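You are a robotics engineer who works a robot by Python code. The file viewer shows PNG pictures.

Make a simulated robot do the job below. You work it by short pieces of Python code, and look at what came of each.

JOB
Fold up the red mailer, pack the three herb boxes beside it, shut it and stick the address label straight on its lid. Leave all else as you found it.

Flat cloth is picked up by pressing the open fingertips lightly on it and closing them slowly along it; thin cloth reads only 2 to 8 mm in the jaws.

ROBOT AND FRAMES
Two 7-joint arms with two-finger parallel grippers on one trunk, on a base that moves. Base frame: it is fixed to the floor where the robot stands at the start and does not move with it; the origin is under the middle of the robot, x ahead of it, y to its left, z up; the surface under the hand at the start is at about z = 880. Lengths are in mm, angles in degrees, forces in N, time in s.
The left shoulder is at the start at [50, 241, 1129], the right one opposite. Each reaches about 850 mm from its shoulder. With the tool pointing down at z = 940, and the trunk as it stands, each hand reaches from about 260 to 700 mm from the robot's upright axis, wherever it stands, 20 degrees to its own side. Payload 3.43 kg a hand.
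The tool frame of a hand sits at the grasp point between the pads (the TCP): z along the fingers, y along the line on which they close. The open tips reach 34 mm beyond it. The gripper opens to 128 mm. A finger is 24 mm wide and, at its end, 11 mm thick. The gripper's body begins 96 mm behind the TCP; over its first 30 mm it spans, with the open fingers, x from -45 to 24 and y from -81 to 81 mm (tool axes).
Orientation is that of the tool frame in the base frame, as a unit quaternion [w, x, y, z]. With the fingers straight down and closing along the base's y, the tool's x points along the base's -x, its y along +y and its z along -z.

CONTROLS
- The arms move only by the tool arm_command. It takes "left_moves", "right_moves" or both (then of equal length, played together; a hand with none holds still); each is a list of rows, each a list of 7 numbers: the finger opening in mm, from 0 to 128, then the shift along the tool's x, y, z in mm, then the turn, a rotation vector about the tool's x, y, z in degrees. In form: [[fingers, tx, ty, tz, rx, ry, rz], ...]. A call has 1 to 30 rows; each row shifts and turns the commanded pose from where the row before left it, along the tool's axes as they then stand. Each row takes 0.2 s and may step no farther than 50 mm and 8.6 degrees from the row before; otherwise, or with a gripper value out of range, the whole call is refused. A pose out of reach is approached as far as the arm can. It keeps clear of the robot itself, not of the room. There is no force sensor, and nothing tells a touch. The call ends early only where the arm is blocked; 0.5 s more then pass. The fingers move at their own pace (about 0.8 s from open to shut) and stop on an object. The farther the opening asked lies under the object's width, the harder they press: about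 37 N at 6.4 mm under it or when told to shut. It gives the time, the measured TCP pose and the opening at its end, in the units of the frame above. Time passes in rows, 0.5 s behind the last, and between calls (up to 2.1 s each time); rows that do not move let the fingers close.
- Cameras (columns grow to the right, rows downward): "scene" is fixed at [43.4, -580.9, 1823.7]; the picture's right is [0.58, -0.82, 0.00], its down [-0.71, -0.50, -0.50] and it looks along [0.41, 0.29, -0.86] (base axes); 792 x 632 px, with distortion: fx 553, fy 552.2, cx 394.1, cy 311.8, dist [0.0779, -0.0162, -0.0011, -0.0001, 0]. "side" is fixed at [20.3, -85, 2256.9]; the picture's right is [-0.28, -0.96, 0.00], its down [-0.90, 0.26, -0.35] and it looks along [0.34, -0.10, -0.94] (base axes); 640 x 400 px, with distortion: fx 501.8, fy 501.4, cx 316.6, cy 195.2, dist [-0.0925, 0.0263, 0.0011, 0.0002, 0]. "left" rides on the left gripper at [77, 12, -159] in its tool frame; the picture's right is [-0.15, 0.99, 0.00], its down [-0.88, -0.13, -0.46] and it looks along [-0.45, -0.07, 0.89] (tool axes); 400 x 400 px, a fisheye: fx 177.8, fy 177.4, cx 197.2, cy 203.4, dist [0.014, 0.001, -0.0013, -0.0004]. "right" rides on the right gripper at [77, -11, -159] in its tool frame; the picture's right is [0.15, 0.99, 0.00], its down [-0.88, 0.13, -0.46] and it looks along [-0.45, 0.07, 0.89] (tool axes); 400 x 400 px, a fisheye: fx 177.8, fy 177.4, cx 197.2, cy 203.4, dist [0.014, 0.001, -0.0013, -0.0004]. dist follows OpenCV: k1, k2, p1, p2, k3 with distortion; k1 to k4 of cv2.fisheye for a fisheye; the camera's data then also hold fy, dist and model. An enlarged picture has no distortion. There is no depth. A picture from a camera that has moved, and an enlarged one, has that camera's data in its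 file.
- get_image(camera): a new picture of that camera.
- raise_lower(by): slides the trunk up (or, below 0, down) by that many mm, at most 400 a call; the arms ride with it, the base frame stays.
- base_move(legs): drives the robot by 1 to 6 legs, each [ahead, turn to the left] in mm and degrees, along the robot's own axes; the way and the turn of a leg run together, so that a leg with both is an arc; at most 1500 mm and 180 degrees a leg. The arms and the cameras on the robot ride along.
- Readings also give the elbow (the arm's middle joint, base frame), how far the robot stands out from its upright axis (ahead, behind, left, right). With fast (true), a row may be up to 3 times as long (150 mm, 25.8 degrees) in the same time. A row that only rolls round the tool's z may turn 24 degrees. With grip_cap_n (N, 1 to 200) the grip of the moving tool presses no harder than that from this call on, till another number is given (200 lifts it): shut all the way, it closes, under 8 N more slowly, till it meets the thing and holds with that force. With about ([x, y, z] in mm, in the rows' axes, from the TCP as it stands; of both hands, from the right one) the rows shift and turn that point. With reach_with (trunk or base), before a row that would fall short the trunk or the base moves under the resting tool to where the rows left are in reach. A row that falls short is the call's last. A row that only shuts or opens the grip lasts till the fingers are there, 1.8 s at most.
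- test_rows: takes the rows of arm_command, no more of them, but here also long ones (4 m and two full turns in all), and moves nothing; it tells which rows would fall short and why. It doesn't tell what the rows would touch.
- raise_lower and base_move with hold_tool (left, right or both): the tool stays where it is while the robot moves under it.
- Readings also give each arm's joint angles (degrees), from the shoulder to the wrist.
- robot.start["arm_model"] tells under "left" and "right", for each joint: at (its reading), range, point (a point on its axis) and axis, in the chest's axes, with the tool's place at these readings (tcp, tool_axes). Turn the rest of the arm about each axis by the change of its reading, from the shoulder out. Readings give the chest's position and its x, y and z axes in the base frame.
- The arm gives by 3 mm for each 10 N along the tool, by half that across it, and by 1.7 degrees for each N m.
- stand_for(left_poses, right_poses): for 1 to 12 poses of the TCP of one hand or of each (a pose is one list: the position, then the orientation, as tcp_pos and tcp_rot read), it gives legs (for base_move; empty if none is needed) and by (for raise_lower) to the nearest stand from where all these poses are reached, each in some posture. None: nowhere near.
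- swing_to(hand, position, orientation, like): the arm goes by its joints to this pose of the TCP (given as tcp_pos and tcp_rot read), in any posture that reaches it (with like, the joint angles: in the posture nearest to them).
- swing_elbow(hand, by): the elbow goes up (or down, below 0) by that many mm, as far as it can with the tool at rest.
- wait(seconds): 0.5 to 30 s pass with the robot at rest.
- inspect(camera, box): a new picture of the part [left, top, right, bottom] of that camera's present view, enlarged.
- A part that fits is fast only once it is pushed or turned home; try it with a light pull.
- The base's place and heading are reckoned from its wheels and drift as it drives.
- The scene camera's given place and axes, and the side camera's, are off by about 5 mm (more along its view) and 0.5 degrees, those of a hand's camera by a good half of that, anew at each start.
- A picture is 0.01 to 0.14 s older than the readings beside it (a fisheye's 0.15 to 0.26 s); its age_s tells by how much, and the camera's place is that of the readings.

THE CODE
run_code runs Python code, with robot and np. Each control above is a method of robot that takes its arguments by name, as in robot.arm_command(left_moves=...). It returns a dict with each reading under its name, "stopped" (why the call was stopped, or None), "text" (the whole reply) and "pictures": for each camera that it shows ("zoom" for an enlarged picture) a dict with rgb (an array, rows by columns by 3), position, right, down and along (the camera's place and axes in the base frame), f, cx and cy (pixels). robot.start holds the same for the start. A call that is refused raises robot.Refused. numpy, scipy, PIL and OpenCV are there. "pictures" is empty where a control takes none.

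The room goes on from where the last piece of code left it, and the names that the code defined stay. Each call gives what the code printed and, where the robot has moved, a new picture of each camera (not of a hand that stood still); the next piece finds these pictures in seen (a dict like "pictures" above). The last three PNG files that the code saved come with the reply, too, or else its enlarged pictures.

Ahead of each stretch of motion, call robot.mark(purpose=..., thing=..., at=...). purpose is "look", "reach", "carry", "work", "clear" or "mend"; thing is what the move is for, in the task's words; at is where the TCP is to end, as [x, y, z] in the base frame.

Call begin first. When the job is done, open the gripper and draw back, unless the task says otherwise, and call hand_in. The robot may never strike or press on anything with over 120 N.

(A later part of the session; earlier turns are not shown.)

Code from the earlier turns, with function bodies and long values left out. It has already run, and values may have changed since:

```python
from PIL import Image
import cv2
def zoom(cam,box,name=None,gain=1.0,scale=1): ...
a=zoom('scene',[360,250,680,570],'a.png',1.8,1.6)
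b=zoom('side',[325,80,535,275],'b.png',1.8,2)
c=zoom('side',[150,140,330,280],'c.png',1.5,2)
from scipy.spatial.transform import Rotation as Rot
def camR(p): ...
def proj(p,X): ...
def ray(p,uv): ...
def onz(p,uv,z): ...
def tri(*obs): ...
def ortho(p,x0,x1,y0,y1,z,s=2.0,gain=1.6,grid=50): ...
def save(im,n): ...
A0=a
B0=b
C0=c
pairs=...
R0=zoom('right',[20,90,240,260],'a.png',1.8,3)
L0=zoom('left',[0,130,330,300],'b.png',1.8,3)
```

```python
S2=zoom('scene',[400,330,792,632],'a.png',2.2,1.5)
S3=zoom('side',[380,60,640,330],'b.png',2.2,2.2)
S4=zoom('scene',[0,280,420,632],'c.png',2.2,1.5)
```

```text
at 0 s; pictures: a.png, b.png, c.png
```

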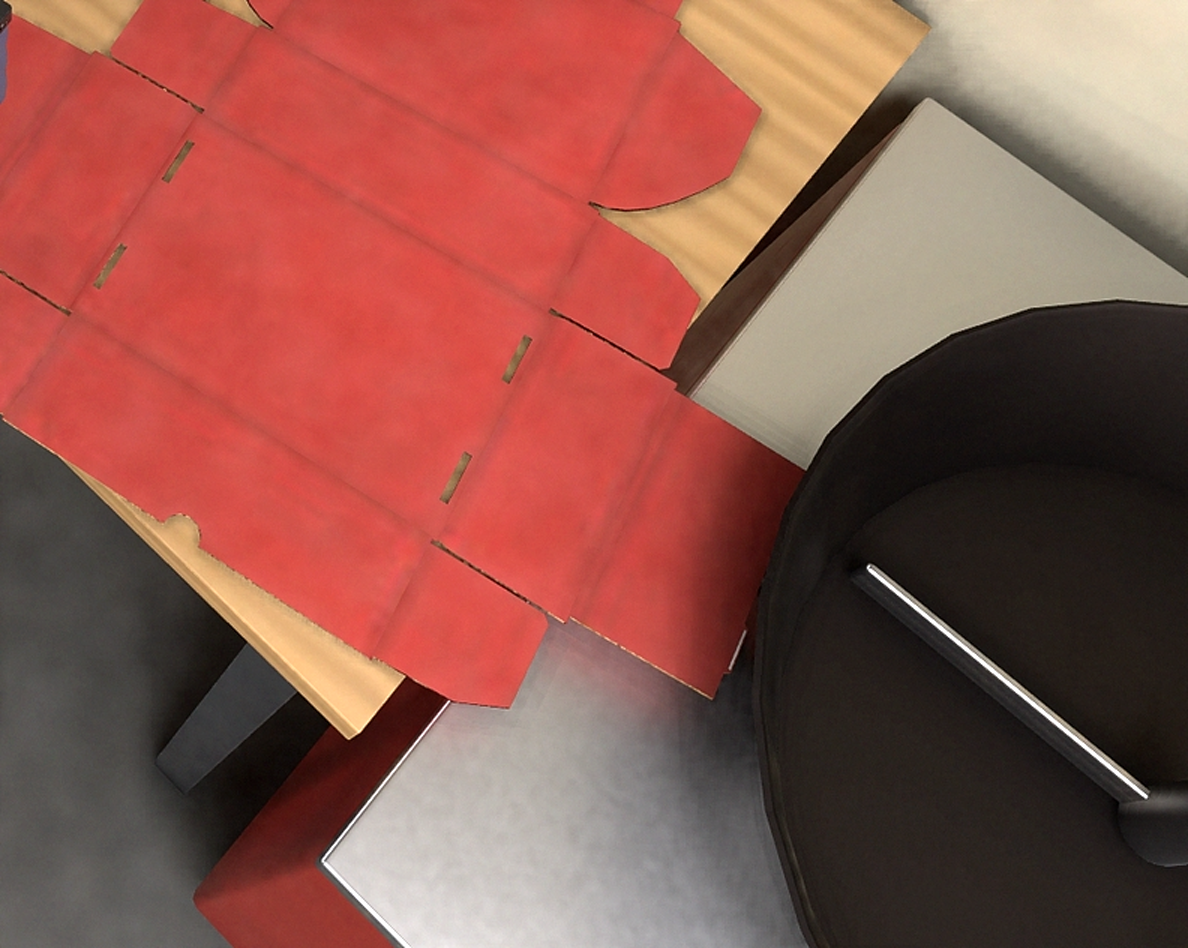

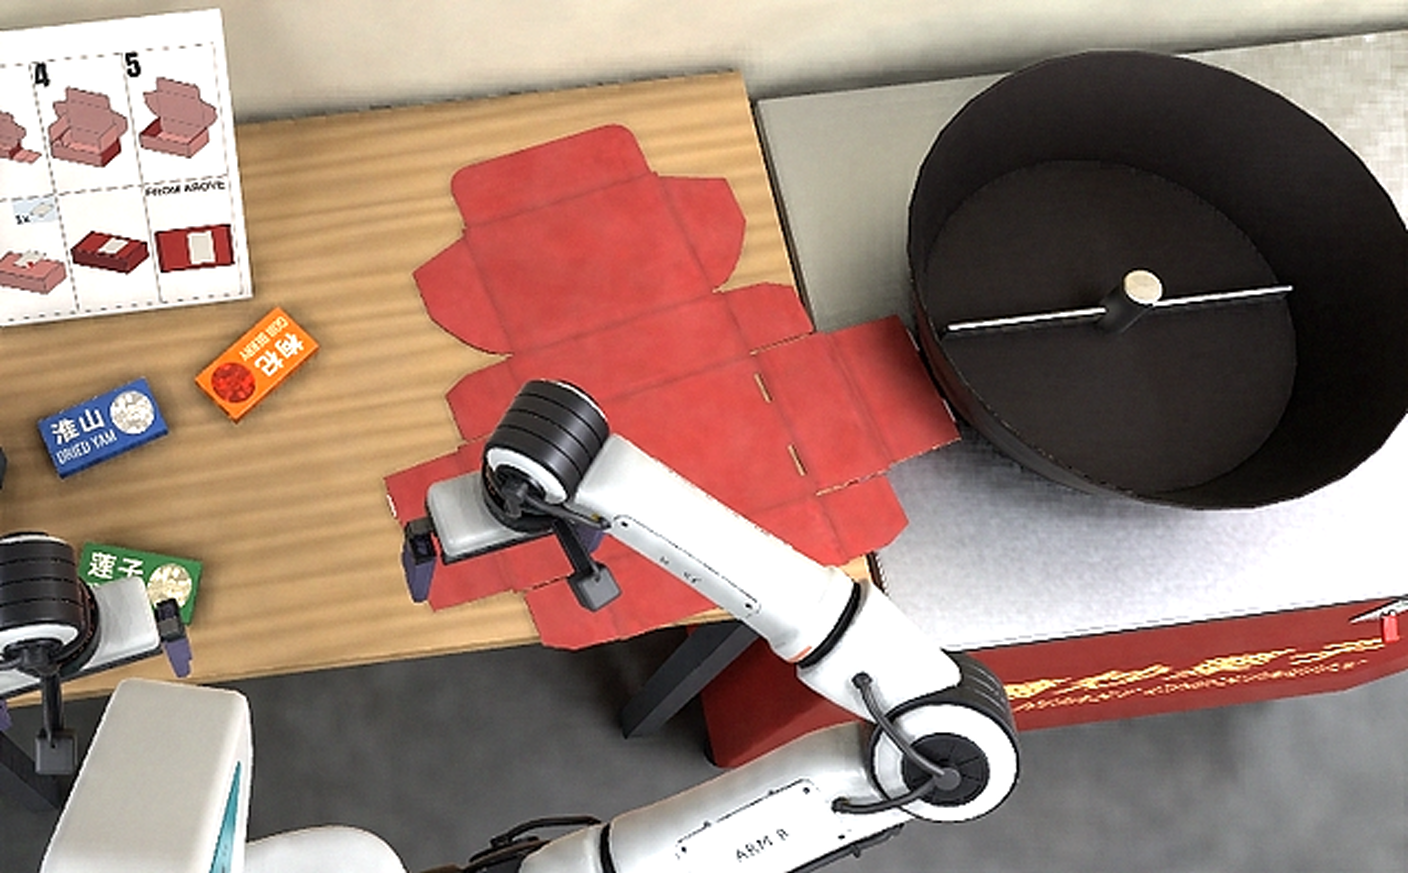

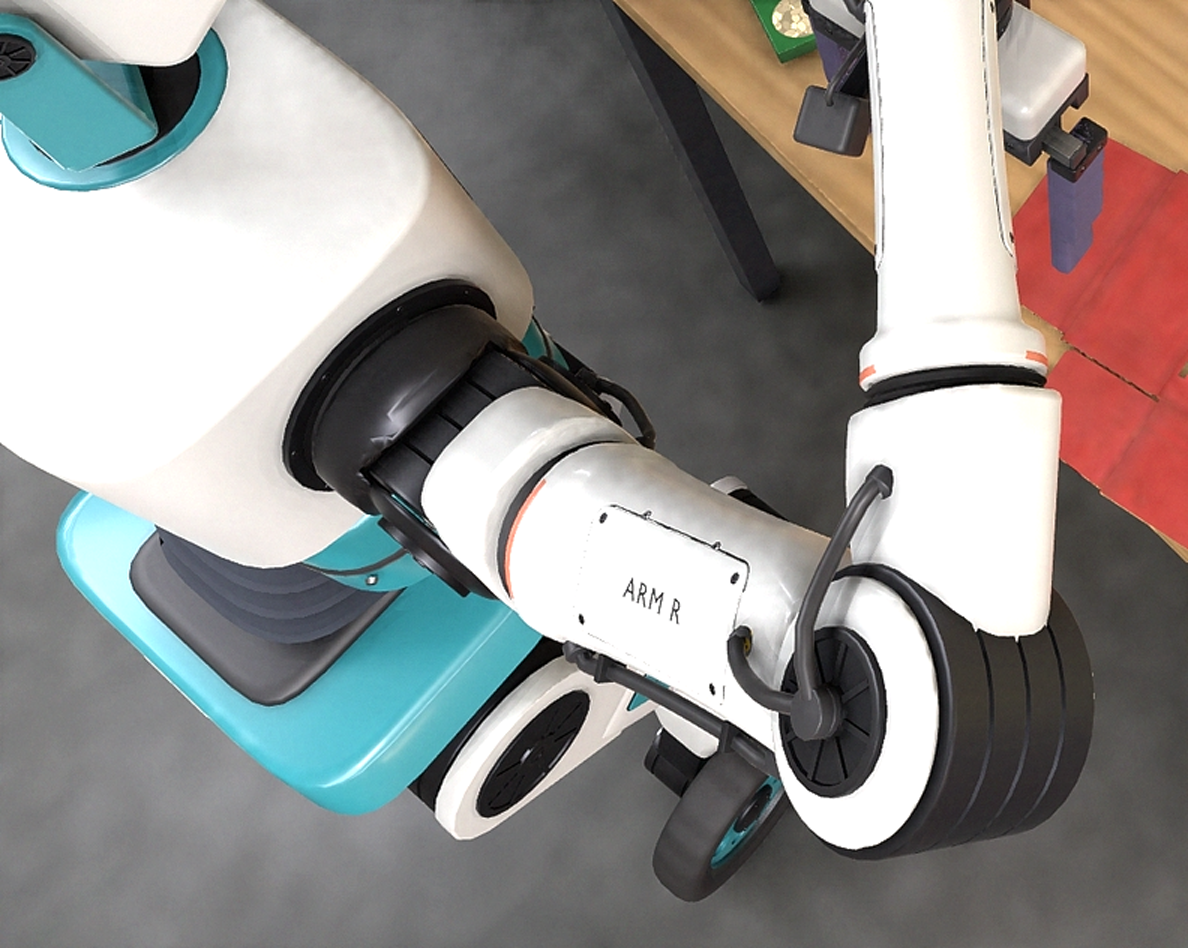

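```python
def q2R(q): return Rot.from_quat([q[1],q[2],q[3],q[0]]).as_matrix()
def R2q(R):
    q=Rot.from_matrix(R).as_quat(); return [q[3],q[0],q[1],q[2]]
ST=robot.start
def pose(h,st=None):
    st=st or ST
    return np.array(st[h+'_tcp_pos'],float), q2R(st[h+'_tcp_rot'])
def finger_edges(P,R,w):
    E=[]
    for s in (1,-1):
        c=np.array([[x,s*(w/2+t),z] for z in (34,0) for x,t in ((-12,0),(12,0),(12,11),(-12,11))])
        c=P+c@R.T
        for i in range(4): E+= [(c[i],c[(i+1)%4]),(c[i],c[i+4])]
    return E
def draw(p,edges,sc=1.0,gain=1.7,col=(0,255,0),im=None,n=8):
    if im is None:
        im=np.clip(p['rgb']*float(gain),0,255).astype(np.uint8)
        im=cv2.resize(im,None,fx=sc,fy=sc,interpolation=cv2.INTER_CUBIC)
    for a,b in edges:
        X=np.linspace(a,b,n); uv=(proj(p,X)+0.5)*sc-0.5
        if not np.all(np.abs(uv)<2e4): continue
        cv2.polylines(im,[np.round(uv*16).astype(np.int32)],False,col,1,cv2.LINE_AA,4)
    return im
def around(cam,X,hw):
    p=robot.start['pictures'][cam]; u=proj(p,X); H,W=p['rgb'].shape[:2]; hh=hw*H/W
    return [float(u[0]-hw),float(u[1]-hh),float(u[0]+hw),float(u[1]+hh)]
E=finger_edges(*pose('left'),128)+finger_edges(*pose('right'),128)
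Z1=zoom('scene',[120,170,260,280]);Z2=zoom('scene',[330,290,450,385]);Z3=zoom('side',[190,210,400,300])
save(draw(Z1,E,1.5),'a.png');save(draw(Z2,E,1.5),'b.png');save(draw(Z3,E,2.2),'c.png')
```

```text
at 0 s; pictures: a.png, b.png, c.png
```

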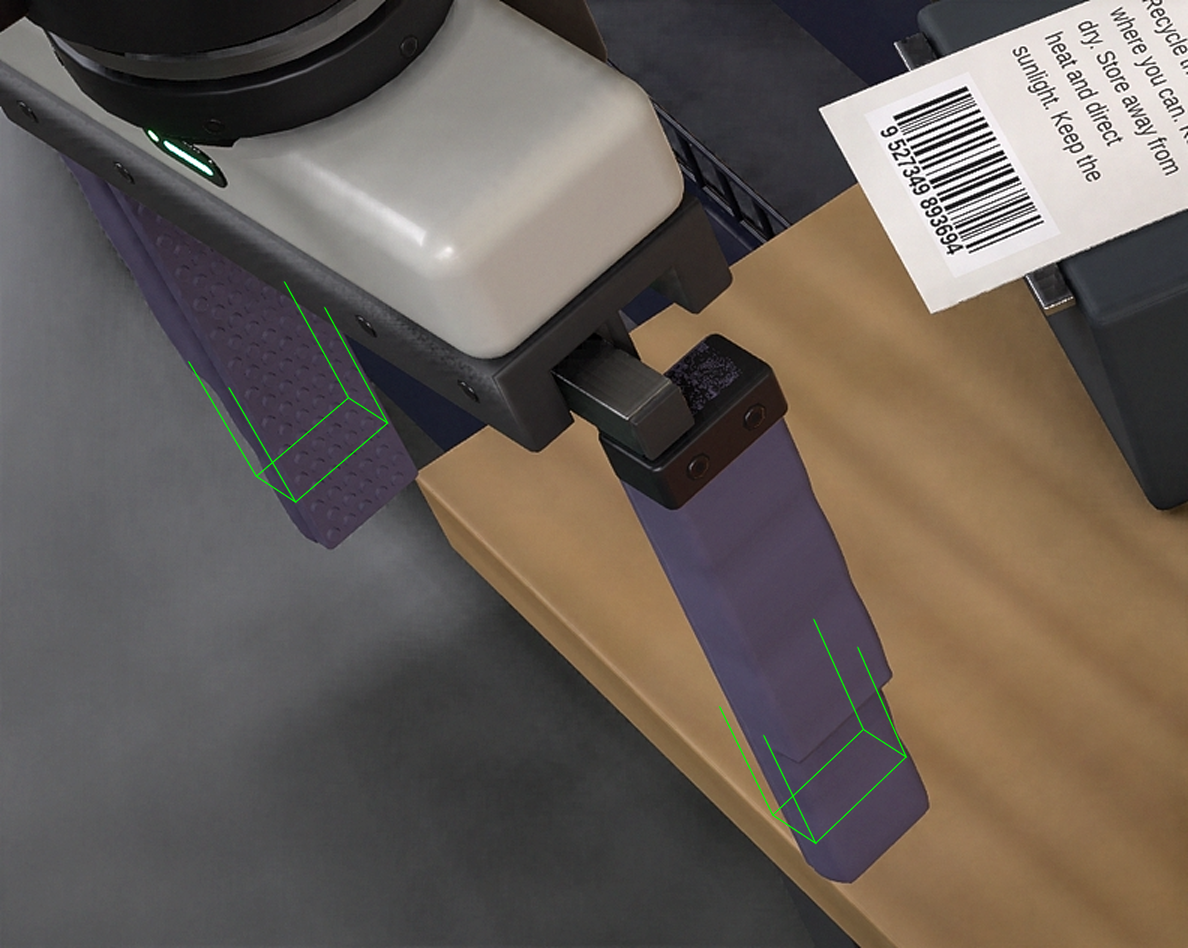

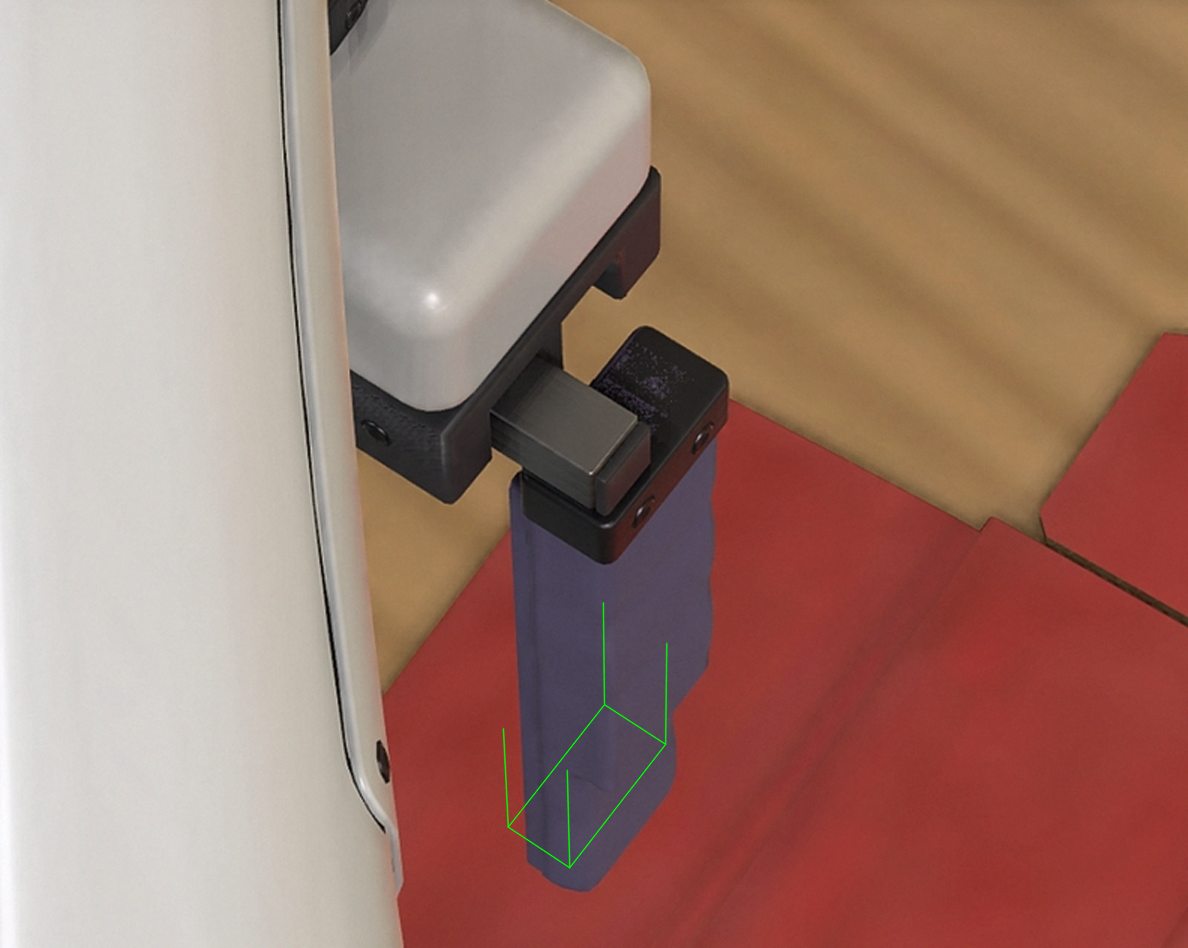

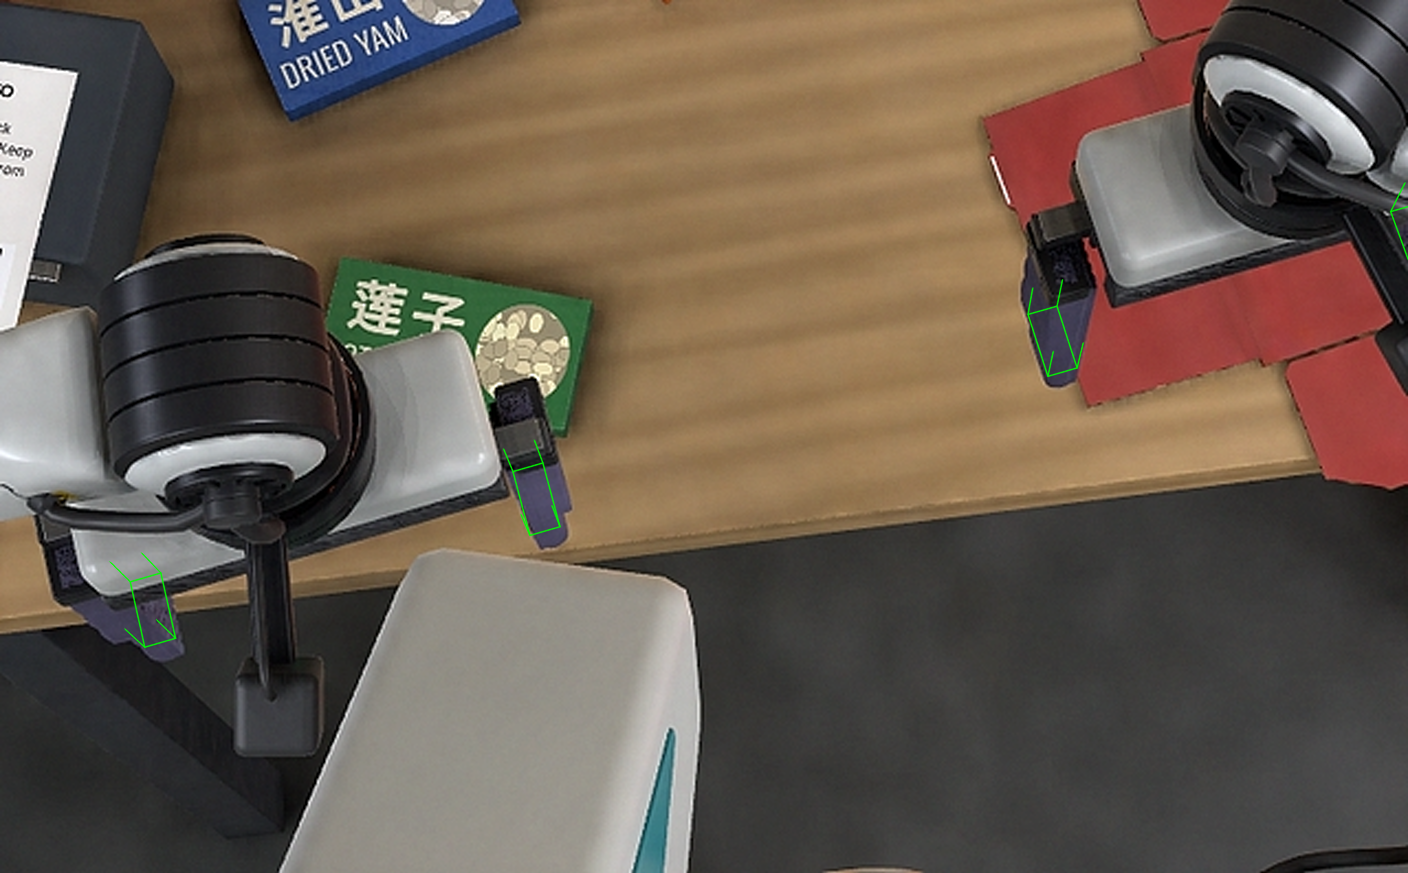

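```python
R1=zoom('right',[30,115,130,235]); R2=zoom('right',[120,125,220,245]); L1=zoom('left',[10,160,110,280]); L2=zoom('left',[150,160,310,250])
save(ortho(R1,220,620,-850,-450,877,2.5),'a.png')
save(ortho(R2,220,620,-600,-200,877,2.5),'b.png')
save(np.hstack([draw(R2,[],2.5),draw(L2,E,2.5)]),'c.png')
```

```text
at 0 s; pictures: a.png, b.png, c.png
```

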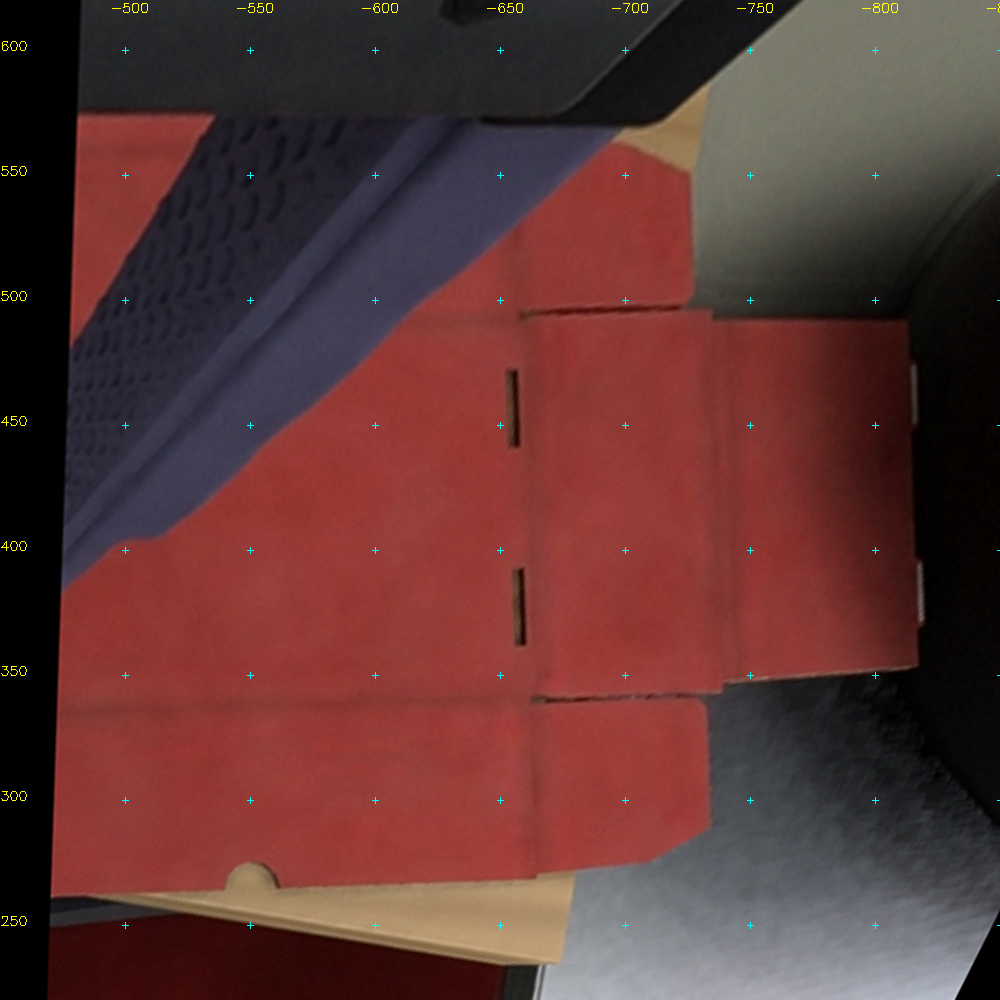

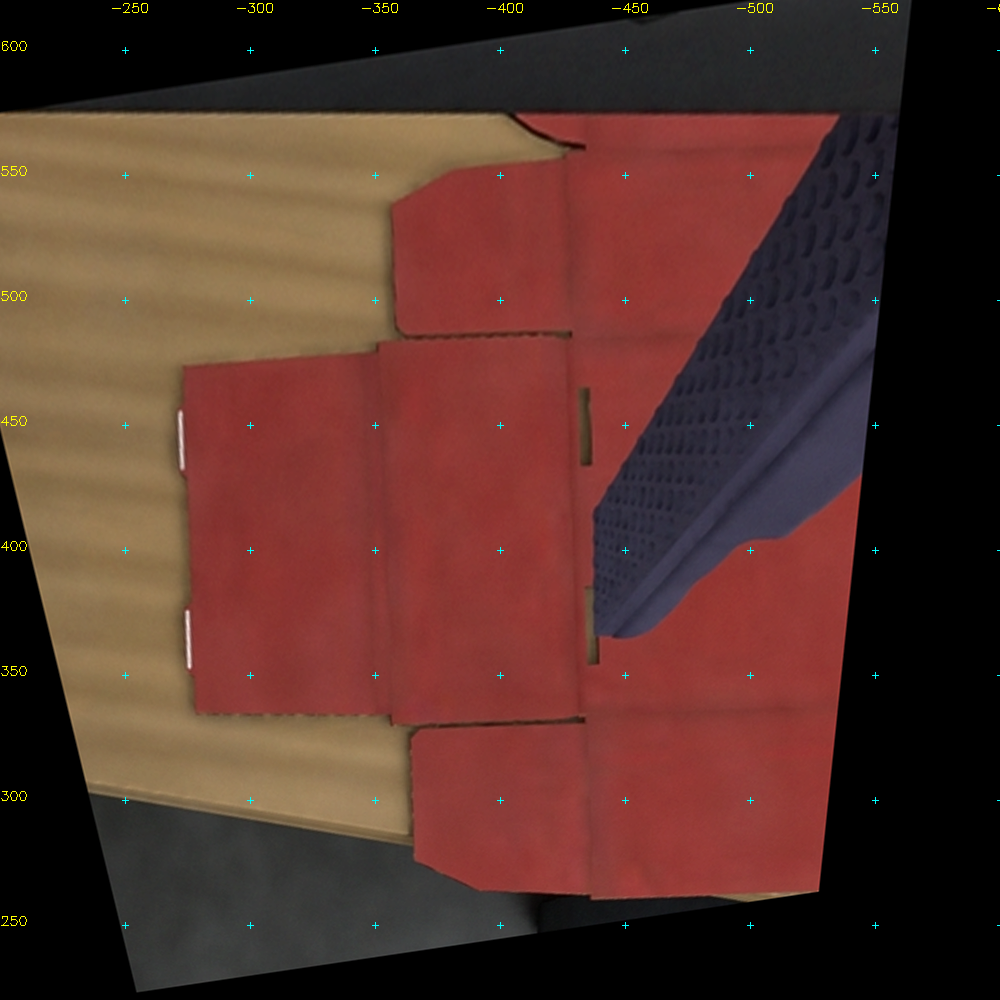

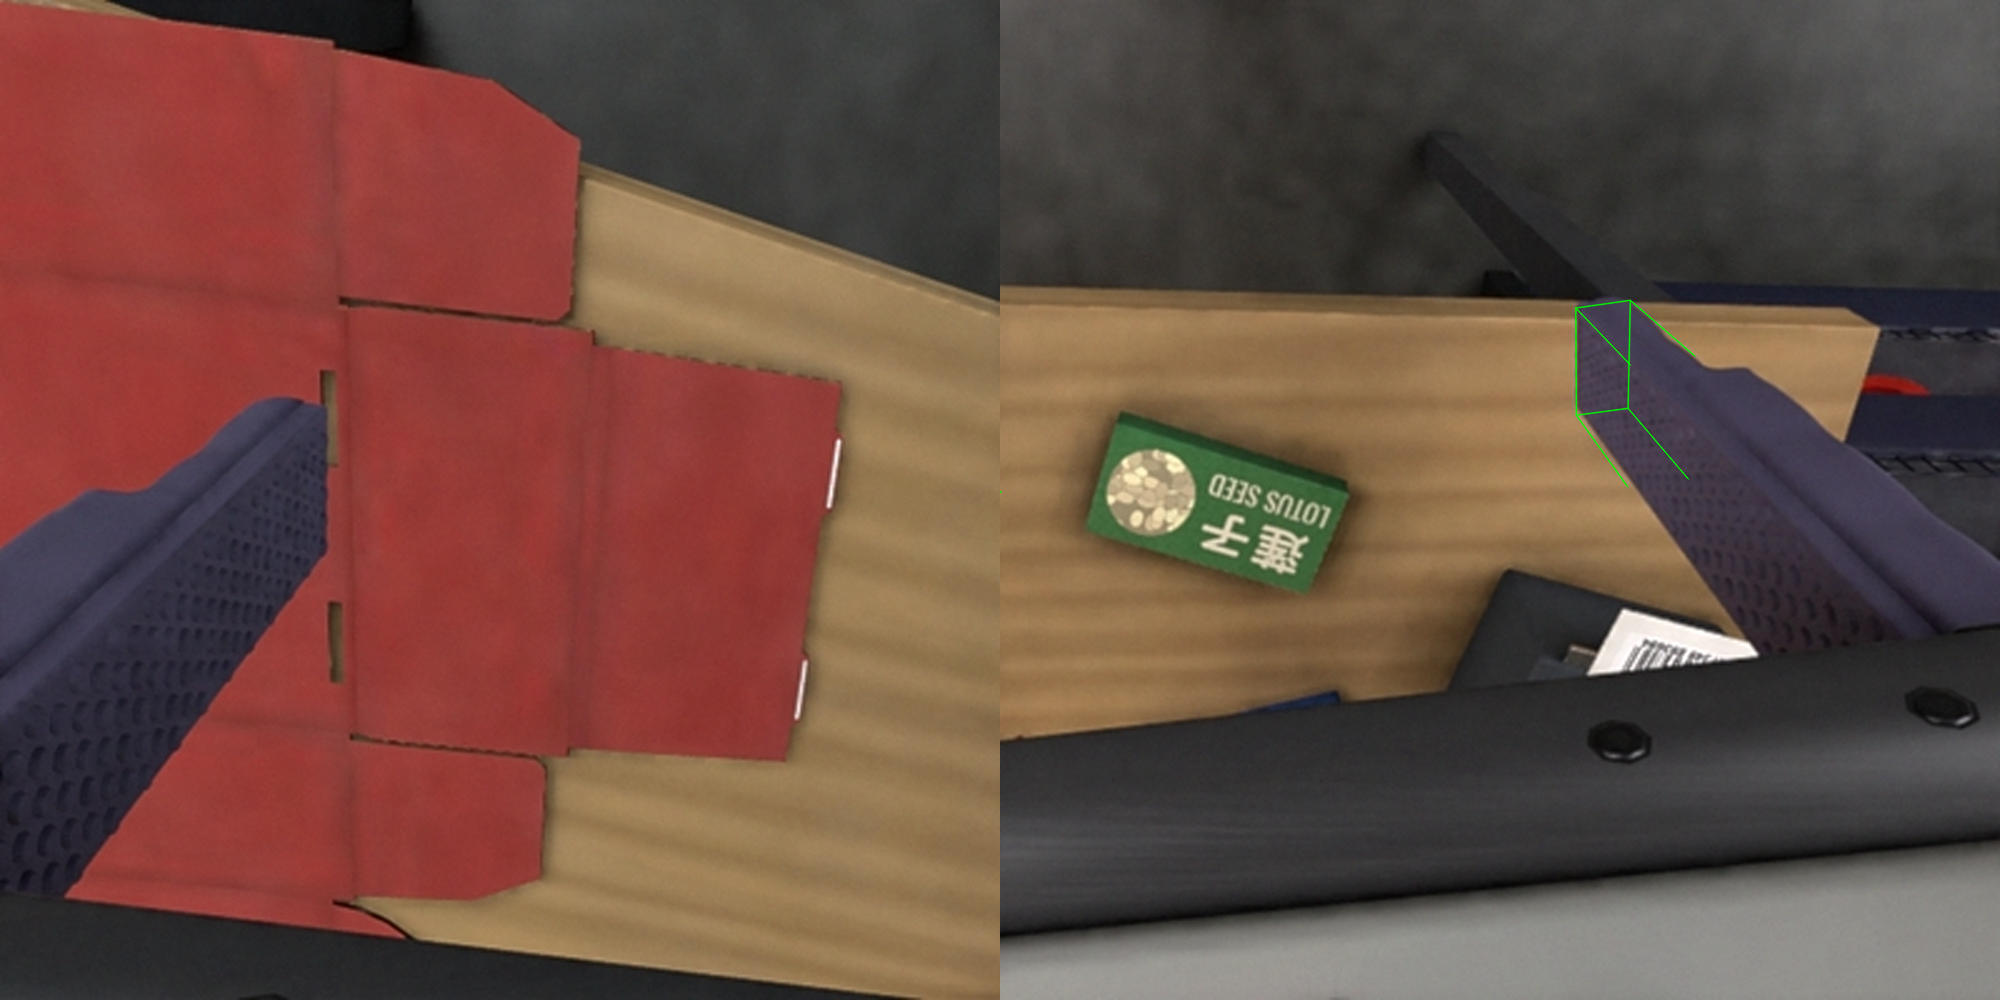

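```python
from scipy.optimize import least_squares
def o2uv(p,cr,x1,y1,s,z): return proj(p,[x1-cr[1]/s,y1-cr[0]/s,z])
sc_={'sRBf':(910,668),'sRBn':(911,730),'sRFf':(915,823),'sRFn':(917,884),'sLBf':(477,684),'sLBn':(479,745),'sLFf':(483,838),'sLFn':(484,899),
'oRf':(1066,622),'oRn':(1076,920),'iRn':(1229,901),'eRF':(1066,1026),'eLB':(329,542),'eRB':(1049,517),'oLf':(318,649),'oLn':(328,945),'fL':(485,1082),'fR':(932,1067),
'dL':(347,279),'dR':(1013,254),'lL':(470,216),'lR':(886,201)}
sd_={'sRBf':(901,670),'sRBn':(903,731),'sRFf':(907,825),'sRFn':(909,887),'oRf':(1058,624),'oRn':(1069,921),'iRn':(1223,903),'iRf':(1212,632),'eRF':(1059,1029),'eLB':(314,545),'eRB':(1040,518),
'oLf':(303,651),'oLn':(315,950),'iLf':(152,671),'iLn':(160,941),'fL':(472,1086),'dL':(331,278),'dR':(1003,252),'lL':(455,214),'lR':(874,199)}
r1_={'sRBf':(511,369),'sRBn':(514,447),'sRFf':(518,568),'sRFn':(520,645),'oRf':(711,310),'oRn':(722,692),'iRn':(918,665),'iRf':(908,320),'eRF':(710,828),'eRB':(691,171),'fR':(537,878)}
r2_={'sLBf':(584,388),'sLBn':(586,465),'sLFn':(593,664),'oLf':(379,343),'oLn':(392,724),'iLf':(184,366),'iLn':(196,713),'eLB':(392,205),'fL':(591,899)}
OBS=[] # cam, pic, name or XYZ, uv, sigma_mm
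for k,v in sc_.items(): OBS.append(('scene',A0,k,o2uv(A0,v,800,-200,2,882),0.6))
for k,v in sd_.items(): OBS.append(('side',B0,k,o2uv(B0,v,800,-200,2,882),0.7))
for k,v in r1_.items(): OBS.append(('right',R1,k,o2uv(R1,v,620,-450,2.5,877),0.5))
for k,v in r2_.items(): OBS.append(('right',R2,k,o2uv(R2,v,620,-200,2.5,877),0.5))
def tp(h,x,y,z,st=None):
    P,R=pose(h,st); return P+R@np.array([x,y,z])
def dd(u,s): return (np.array(u,float)+0.5)/s-0.5
OBS+=[('scene',Z1,tp('left',12,64,34),dd((330,551),1.5),1),('scene',Z1,tp('left',-12,64,34),dd((420,474),1.5),1),
('scene',Z1,tp('left',12,-75,34),dd((843,889),1.5),1),('scene',Z1,tp('left',-12,-75,34),dd((933,805),1.5),1),
('scene',Z2,tp('right',12,-64,34),dd((527,861),1.5),1),('scene',Z2,tp('right',12,-75,34),dd((586,899),1.5),1),('scene',Z2,tp('right',-12,-75,34),dd((680,779),1.5),1),
('side',Z3,tp('left',12,69.5,34),dd((170,659),2.2),1),('side',Z3,tp('left',12,-69.5,34),dd((555,546),2.2),1),('side',Z3,tp('right',12,69.5,34),dd((1065,385),2.2),1),
('right',R2,tp('right',12,-64,34),dd((327,405),2.5),0.7),('right',R2,tp('right',-12,-64,34),dd((327,550),2.5),0.7),
('left',L2,tp('left',12,64,34),dd((577,306),2.5),0.7),('left',L2,tp('left',-12,64,34),dd((577,412),2.5),0.7)]
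# green box top corners: side Z3, left L2
OBS+=[('side',Z3,'g1',dd((340,258),2.2),.8),('side',Z3,'g2',dd((592,300),2.2),.8),('left',L2,'g1',dd((310,593),2.5),.6),('left',L2,'g2',dd((86,529),2.5),.6)]
CAMS=['scene','side','right','left']
def corr(p,d):
    R=camR(p); q=dict(p); q['position']=np.array(p['position'])+d[:3]@R
    R2_=Rot.from_rotvec(np.radians(d[3:])).as_matrix()@R
    q['right'],q['down'],q['along']=R2_; return q
def BA(OBS,flat=True):
    names=sorted({o[2] for o in OBS if isinstance(o[2],str)})
    X0=[]
    for n in names:
        ob=[(o[1],o[3]) for o in OBS if isinstance(o[2],str) and o[2]==n]
        X0.append(tri(*ob)[0] if len(ob)>1 else onz(*ob[0],878))
    def res(v):
        D=v[:24].reshape(4,6); X=dict(zip(names,v[25:].reshape(-1,3))); r=[]
        for c,p,n,uv,s in OBS:
            q=corr(p,D[CAMS.index(c)]); Y=X[n] if isinstance(n,str) else n
            r+=list((proj(q,Y)-uv)/q['f']*np.linalg.norm(Y-q['position'])/s)
        for i,c in enumerate(CAMS):
            r+=list(D[i]/(np.array([4,4,7,.4,.4,.4])*(1 if i<2 else .55)))
        for n in names:
            if n in sc_ and n[0] in 's': r.append((X[n][2]-v[24])/0.3)
            elif n in sc_ or n in sd_: r.append((X[n][2]-v[24])/2.0)
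        return np.array(r)
    s=least_squares(res,np.r_[np.zeros(24),878,np.ravel(X0)],loss='soft_l1')
    v=s.x; return dict(zip(CAMS,v[:24].reshape(4,6))),v[24],dict(zip(names,v[25:].reshape(-1,3))),s
np.set_printoptions(precision=2,suppress=True,linewidth=160)
DC,zb,XP,s=BA(OBS)
print(DC,zb,np.sqrt(np.mean(s.fun**2)), np.sqrt(np.linalg.inv(s.jac.T@s.jac)[24,24]))
for k,v in XP.items(): print(k,v)
```

```text
{'scene': array([ -1.24,  -1.55, -10.41,  -0.33,   0.06,  -0.15]), 'side': array([ 0.68, -1.16, -6.45, -0.22,  0.09, -0.31]), 'right': array([-0.74,  2.45,  1.07, -0.19,  0.16, -0.16]), 'left': array([-0.08,  0.14,  0.82,  0.1 , -0.03,  0.06])} 881.5806129480244 0.3952892620976761 1.9321782064179671
dL [ 669.28 -367.78  881.3 ]
dR [ 680.18 -705.52  881.59]
eLB [ 535.16 -358.56  881.76]
eRB [ 546.65 -723.12  882.31]
eRF [ 288.42 -731.21  881.81]
fL [ 261.5  -436.86  880.27]
fR [ 268.74 -663.7   880.36]
g1 [488.78   8.75 887.3 ]
g2 [439.29 -90.86 886.02]
iLf [ 471.49 -276.36  882.41]
iLn [ 335.45 -280.2   881.07]
iRf [ 488.37 -809.06  882.29]
iRn [ 352.29 -813.95  881.46]
lL [ 701.09 -430.3   881.3 ]
lR [ 707.6  -641.22  881.21]
oLf [ 481.26 -353.01  881.31]
oLn [ 330.76 -357.87  881.5 ]
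oRf [ 493.06 -731.88  881.6 ]
oRn [ 342.38 -736.56  881.27]
sLBf [ 463.05 -433.97  881.61]
sLBn [ 432.46 -434.77  881.6 ]
sLFf [ 385.   -436.59  881.58]
sLFn [ 354.07 -437.28  881.6 ]
sRBf [ 470.13 -652.82  881.54]
sRBn [ 439.1  -653.64  881.62]
sRFf [ 391.59 -655.37  881.58]
sRFn [ 360.92 -656.17  881.55]
at 0 s; pictures: none, as the robot has not moved
```

```python
def C(p,cam): return corr(p,DC[cam])
def zc(cam,box): return C(zoom(cam,box),cam)
print('cart corner far',tri((C(S2,'scene'),dd((928,97),1.5)),(C(S3,'side'),dd((757,101),2.2))))
print('pan knob',tri((C(S3,'side'),dd((1142,287),2.2)),(C(R0,'right'),dd((97,872),3))))
print('pan bar tip',tri((C(S2,'scene'),dd((870,569),1.5)),(C(S3,'side'),dd((949,328),2.2))))
rim_side=[(909,220),(935,125),(1000,70),(1110,50),(1230,72),(1330,135),(1400,235),(1330,470),(1200,508),(1080,480),(980,400),(925,310)]
rim_scene=[(1188,306),(1110,300),(950,335),(880,380),(810,460),(765,590),(757,700),(775,850)]
def f(v):
    return [np.hypot(*(onz(C(S3,'side'),dd(u,2.2),v[2])[:2]-v[:2]))-v[3] for u in rim_side]+[np.hypot(*(onz(C(S2,'scene'),dd(u,1.5),v[2])[:2]-v[:2]))-v[3] for u in rim_scene]
s=least_squares(f,[430,-1030,1000,220]); print('pan rim',s.x,np.round(s.fun))
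print('cart front corner',onz(C(S2,'scene'),dd((322,860),1.5),820))
print('leg R',onz(C(S2,'scene'),dd((185,793),1.5),0),'leg L',onz(C(S4,'scene'),dd((765,300),1.5),0))
sc0=C(robot.start['pictures']['scene'],'scene'); sd0=C(robot.start['pictures']['side'],'side')
print('card TR',tri((sc0,(489,101)),(sd0,(284,57))),'card BR',tri((sc0,(428,237)),(sd0,(294,149))),'TL',tri((sc0,(335,5)),(sd0,(128,75))))
T1=C(A0,'scene')
print('table corners',onz(T1,dd((617,986),1.6),880),onz(T1,dd((1207,269),1.6),880),onz(C(Z1,'scene'),dd((420,472),1.5),880))
H1=zc('scene',[205,140,315,235]);H2=zc('scene',[250,225,450,315]);H3=zc('side',[155,180,235,245])
save(draw(H1,[],1.5),'a.png');save(draw(H2,[],1.7),'b.png');save(draw(H3,[],2),'c.png')
```

```text
cart corner far (array([ 780.5 , -794.2 ,  834.67]), [0.4, 0.4])
pan knob (array([  434.85, -1027.89,   916.23]), [1.0, 1.0])
pan bar tip (array([ 466.27, -860.57,  865.12]), [0.5, 0.5])
pan rim [  442.56 -1030.82   950.61   238.7 ] [-4.  5.  6. -0.  1. -0. -3. -3.  4.  5. -4. -6. -2. -1. -0. -0.  1. -0.  0.  4.]
cart front corner [ 182.63 -694.44  820.  ]
leg R [ 272.68 -650.17    0.  ] leg L [421.81 194.72   0.  ]
card TR (array([ 831.79, -233.21, 1149.54]), [0.9, 0.9]) card BR (array([ 690.31, -209.3 ,  883.37]), [0.5, 0.5]) TL (array([ 907.72,  182.65, 1142.25]), [0.8, 0.8])
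table corners [ 233.88 -670.92  880.  ] [ 795.42 -768.72  880.  ] [396.25 269.19 880.  ]
at 0 s; pictures: a.png, b.png, c.png
```

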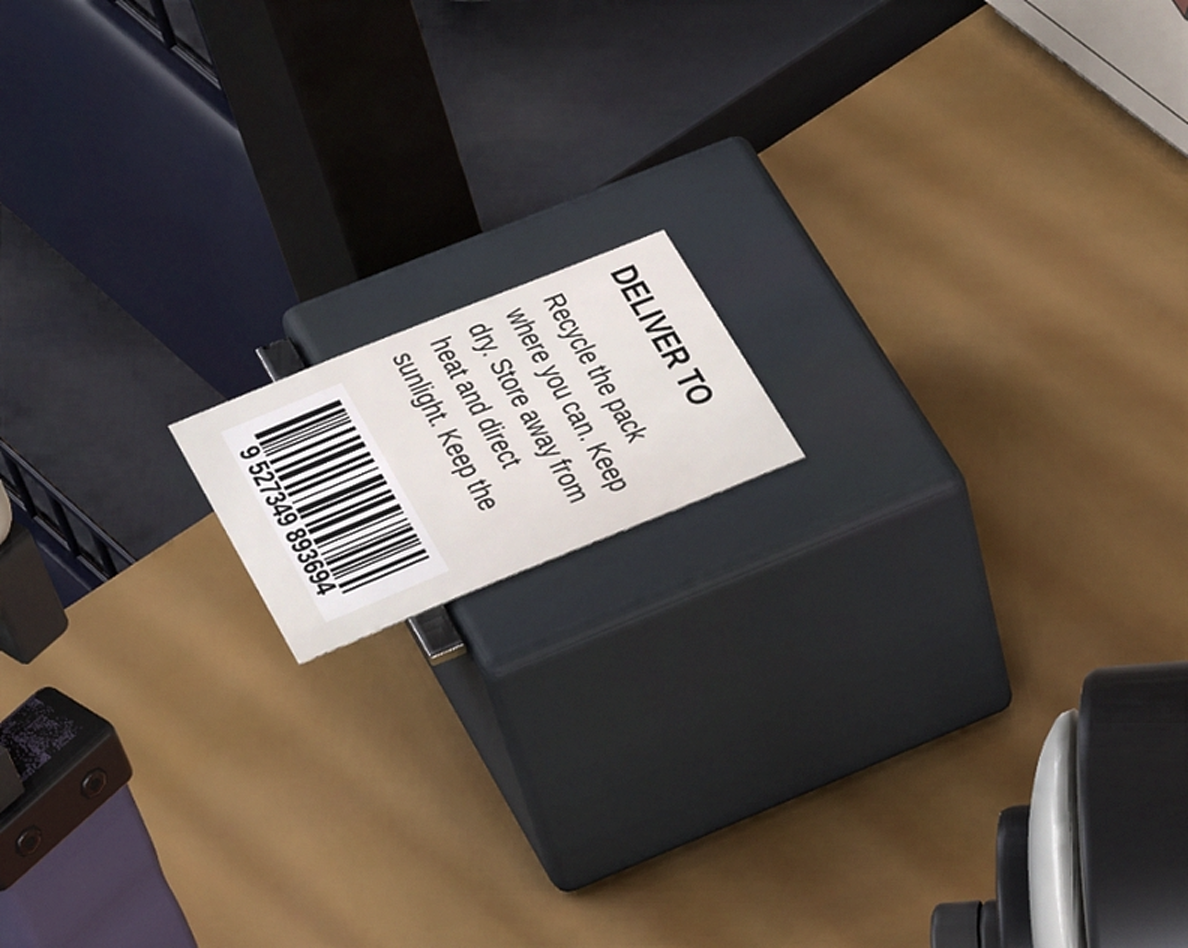

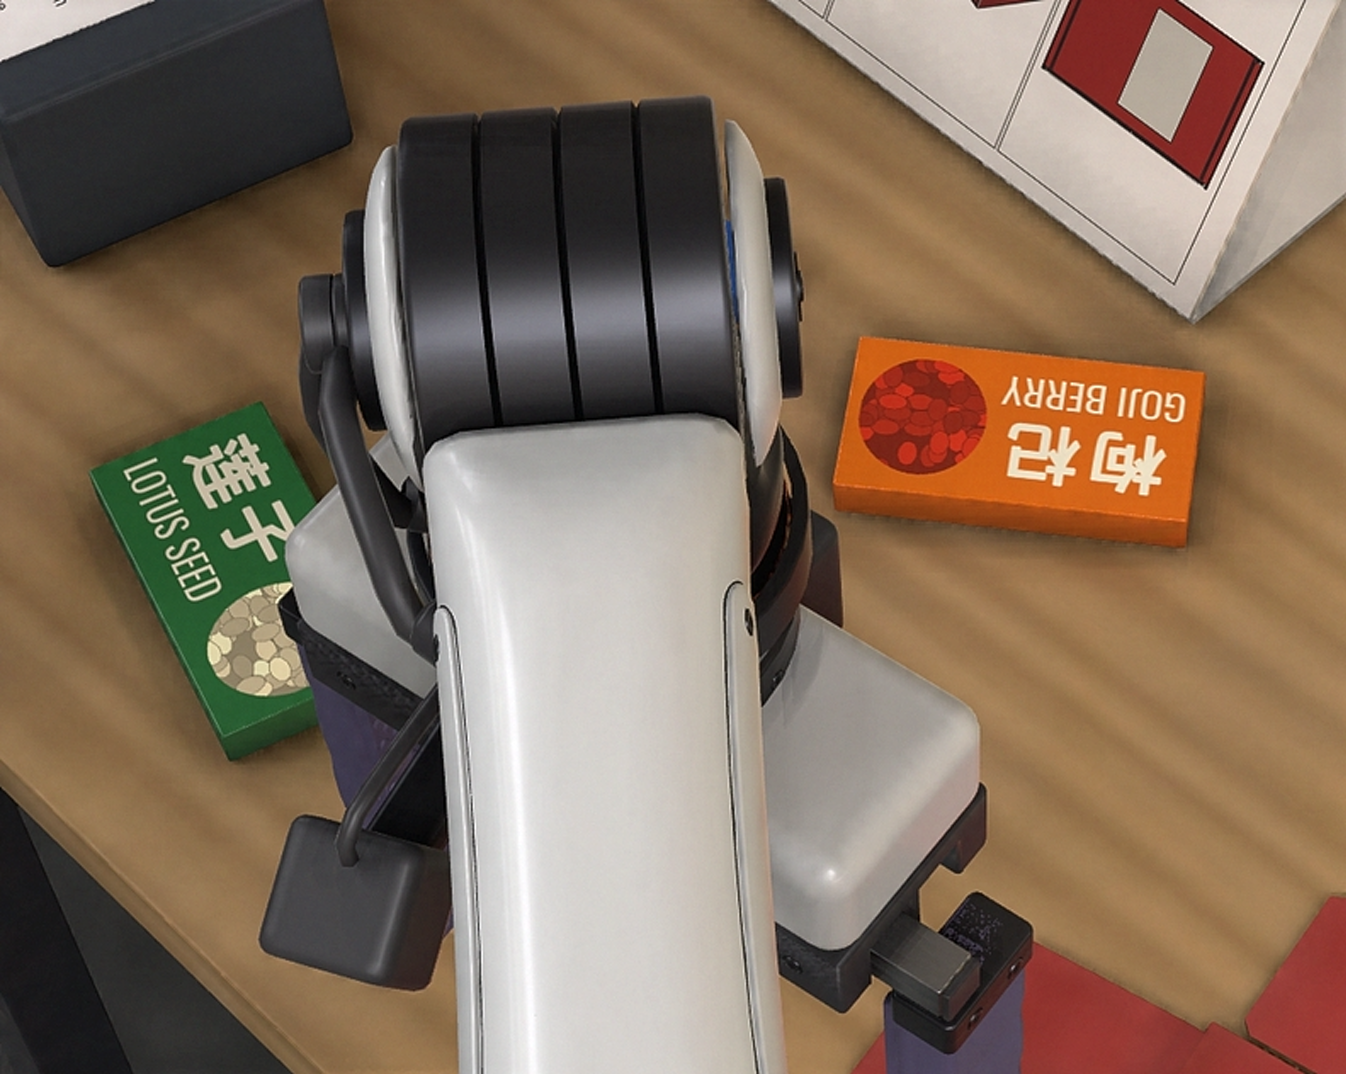

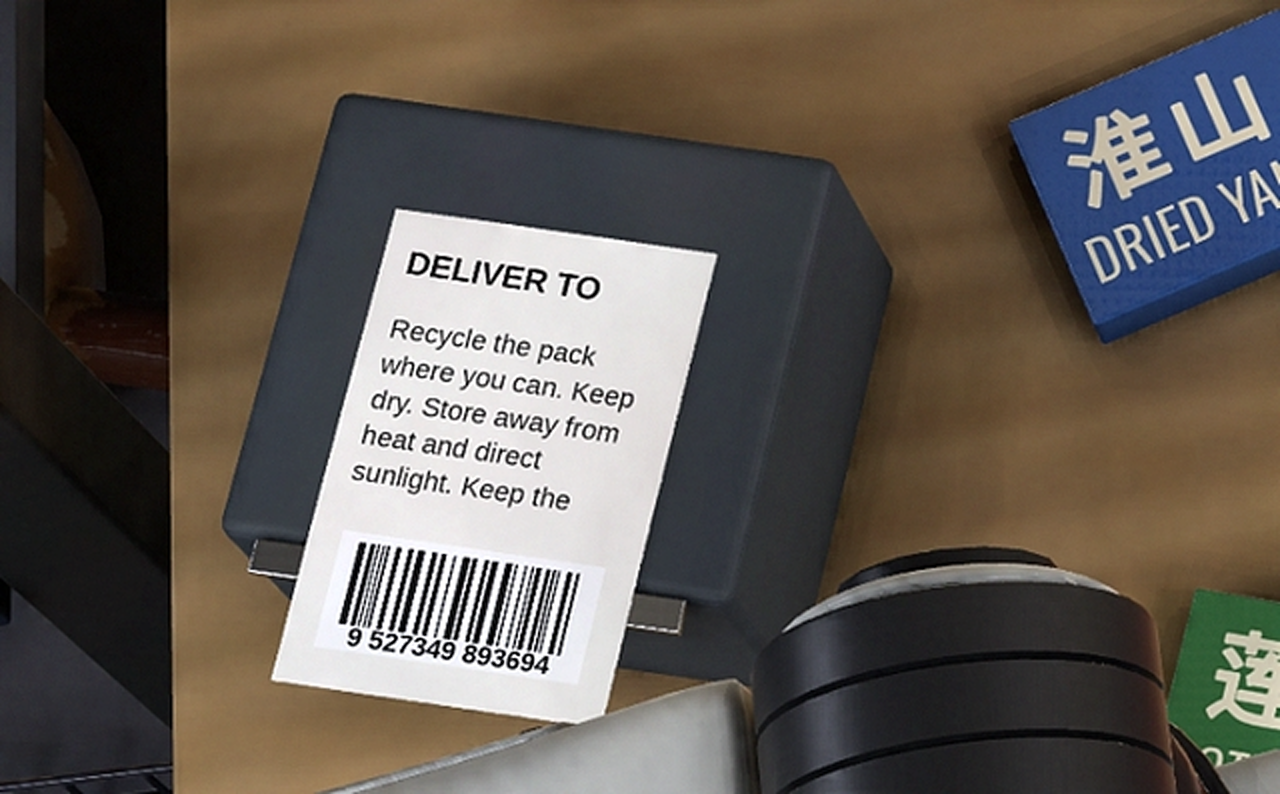

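```python
LAB=[tri((H1,dd(a,1.5)),(H3,dd(b,2))) for a,b in [((665,230),(395,209)),((805,457),(717,254)),((299,663),(604,724)),((168,425),(272,680))]]
for l in LAB: print(l)
Cc=C(C0,'side')
for n,a,b in [('o1',(861,337),(845,208)),('o2',(1204,372),(996,75)),('o3',(1189,523),(1067,143)),('o4',(833,485),(917,276)),('g1',(261,402),(646,500))]:
    print(n,tri((H2,dd(a,1.7)),(Cc,dd(b,2))))
print('o3 bottom',onz(H2,dd((1185,547),1.7),880),'o4 bottom',onz(H2,dd((838,512),1.7),880))
AM=robot.start['arm_model']
def fk(h,q,full=False):
    m=AM[h]; R=np.eye(3); t=np.zeros(3); ax=[];pt=[]
    for i in range(7):
        a=np.array(m['axis'][i]); a=a/np.linalg.norm(a); p=np.array(m['point'][i])
        ax.append(R@a); pt.append(R@p+t)
        Ri=Rot.from_rotvec(a*np.radians(q[i]-m['at'][i])).as_matrix()
        t=R@(p-Ri@p)+t; R=R@Ri
    P=R@np.array(m['tcp'])+t; T=R@np.array(m['tool_axes']).T
    return (P,T,np.array(ax),np.array(pt)) if full else (P,T)
for h in ('left','right'):
    print(h,fk(h,AM[h]['at']), np.linalg.norm(np.diff(np.array(AM[h]['point']),axis=0),axis=1))
    print(fk(h,[0,0,0,0,0,0,0],True))
```

```text
(array([608.61, 159.06, 954.59]), [0.3, 0.3])
(array([575.88,  89.99, 955.1 ]), [0.1, 0.1])
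(array([472.62, 137.43, 955.71]), [0.2, 0.2])
(array([504.75, 206.83, 955.11]), [0.2, 0.2])
o1 (array([ 614.06, -131.65,  894.36]), [0.7, 0.7])
o2 (array([ 663.39, -229.23,  897.88]), [0.1, 0.1])
o3 (array([ 616.46, -255.08,  891.96]), [0.1, 0.1])
o4 (array([ 565.24, -157.55,  892.41]), [0.5, 0.5])
g1 (array([487.06,   7.57, 892.78]), [0.1, 0.1])
o3 bottom [ 615.38 -254.88  880.  ] o4 bottom [ 564.26 -159.26  880.  ]
left (array([304.7,  16.4,  -4.1]), array([[-1., -0.,  0.],
       [-0.,  1., -0.],
       [-0., -0., -1.]])) [ 64.4   92.99 217.88  98.09 204.04  55.  ]
(array([  49.9 ,  241.2 , -846.02]), array([[-1., -0., -0.],
       [-0.,  1.,  0.],
       [ 0.,  0., -1.]]), array([[ 0., -1.,  0.],
       [ 1.,  0., -0.],
       [ 0.,  0.,  1.],
       [ 0., -1., -0.],
       [ 0., -0.,  1.],
       [ 0., -1., -0.],
       [ 0., -0.,  1.]]), array([[  50.  ,  176.8 ,    0.  ],
       [  50.  ,  241.2 ,    0.  ],
       [  50.  ,  241.12,  -92.99],
       [  69.94,  241.15, -309.95],
       [  49.9 ,  241.14, -405.97],
       [  49.91,  241.11, -610.02],
       [  49.95,  241.13, -665.02]]))
right (array([ 308.7, -314.4,   -2.9]), array([[-1.,  0.,  0.],
       [ 0.,  1.,  0.],
       [-0.,  0., -1.]])) [ 64.4   93.03 217.93  98.03 204.    55.  ]
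(array([  50.16, -241.07, -846.03]), array([[-1.,  0.,  0.],
       [ 0.,  1.,  0.],
       [-0.,  0., -1.]]), array([[ 0., -1.,  0.],
       [-1.,  0., -0.],
       [ 0.,  0., -1.],
       [-0., -1.,  0.],
       [ 0., -0., -1.],
       [ 0., -1., -0.],
       [ 0.,  0., -1.]]), array([[  50.  , -176.7 ,    0.  ],
       [  50.  , -241.1 ,    0.  ],
       [  50.04, -241.05,  -93.03],
       [  70.06, -241.1 , -310.04],
       [  50.13, -241.12, -406.03],
       [  50.14, -241.03, -610.03],
       [  50.17, -241.05, -665.03]]))
at 0 s; pictures: none, as the robot has not moved
```

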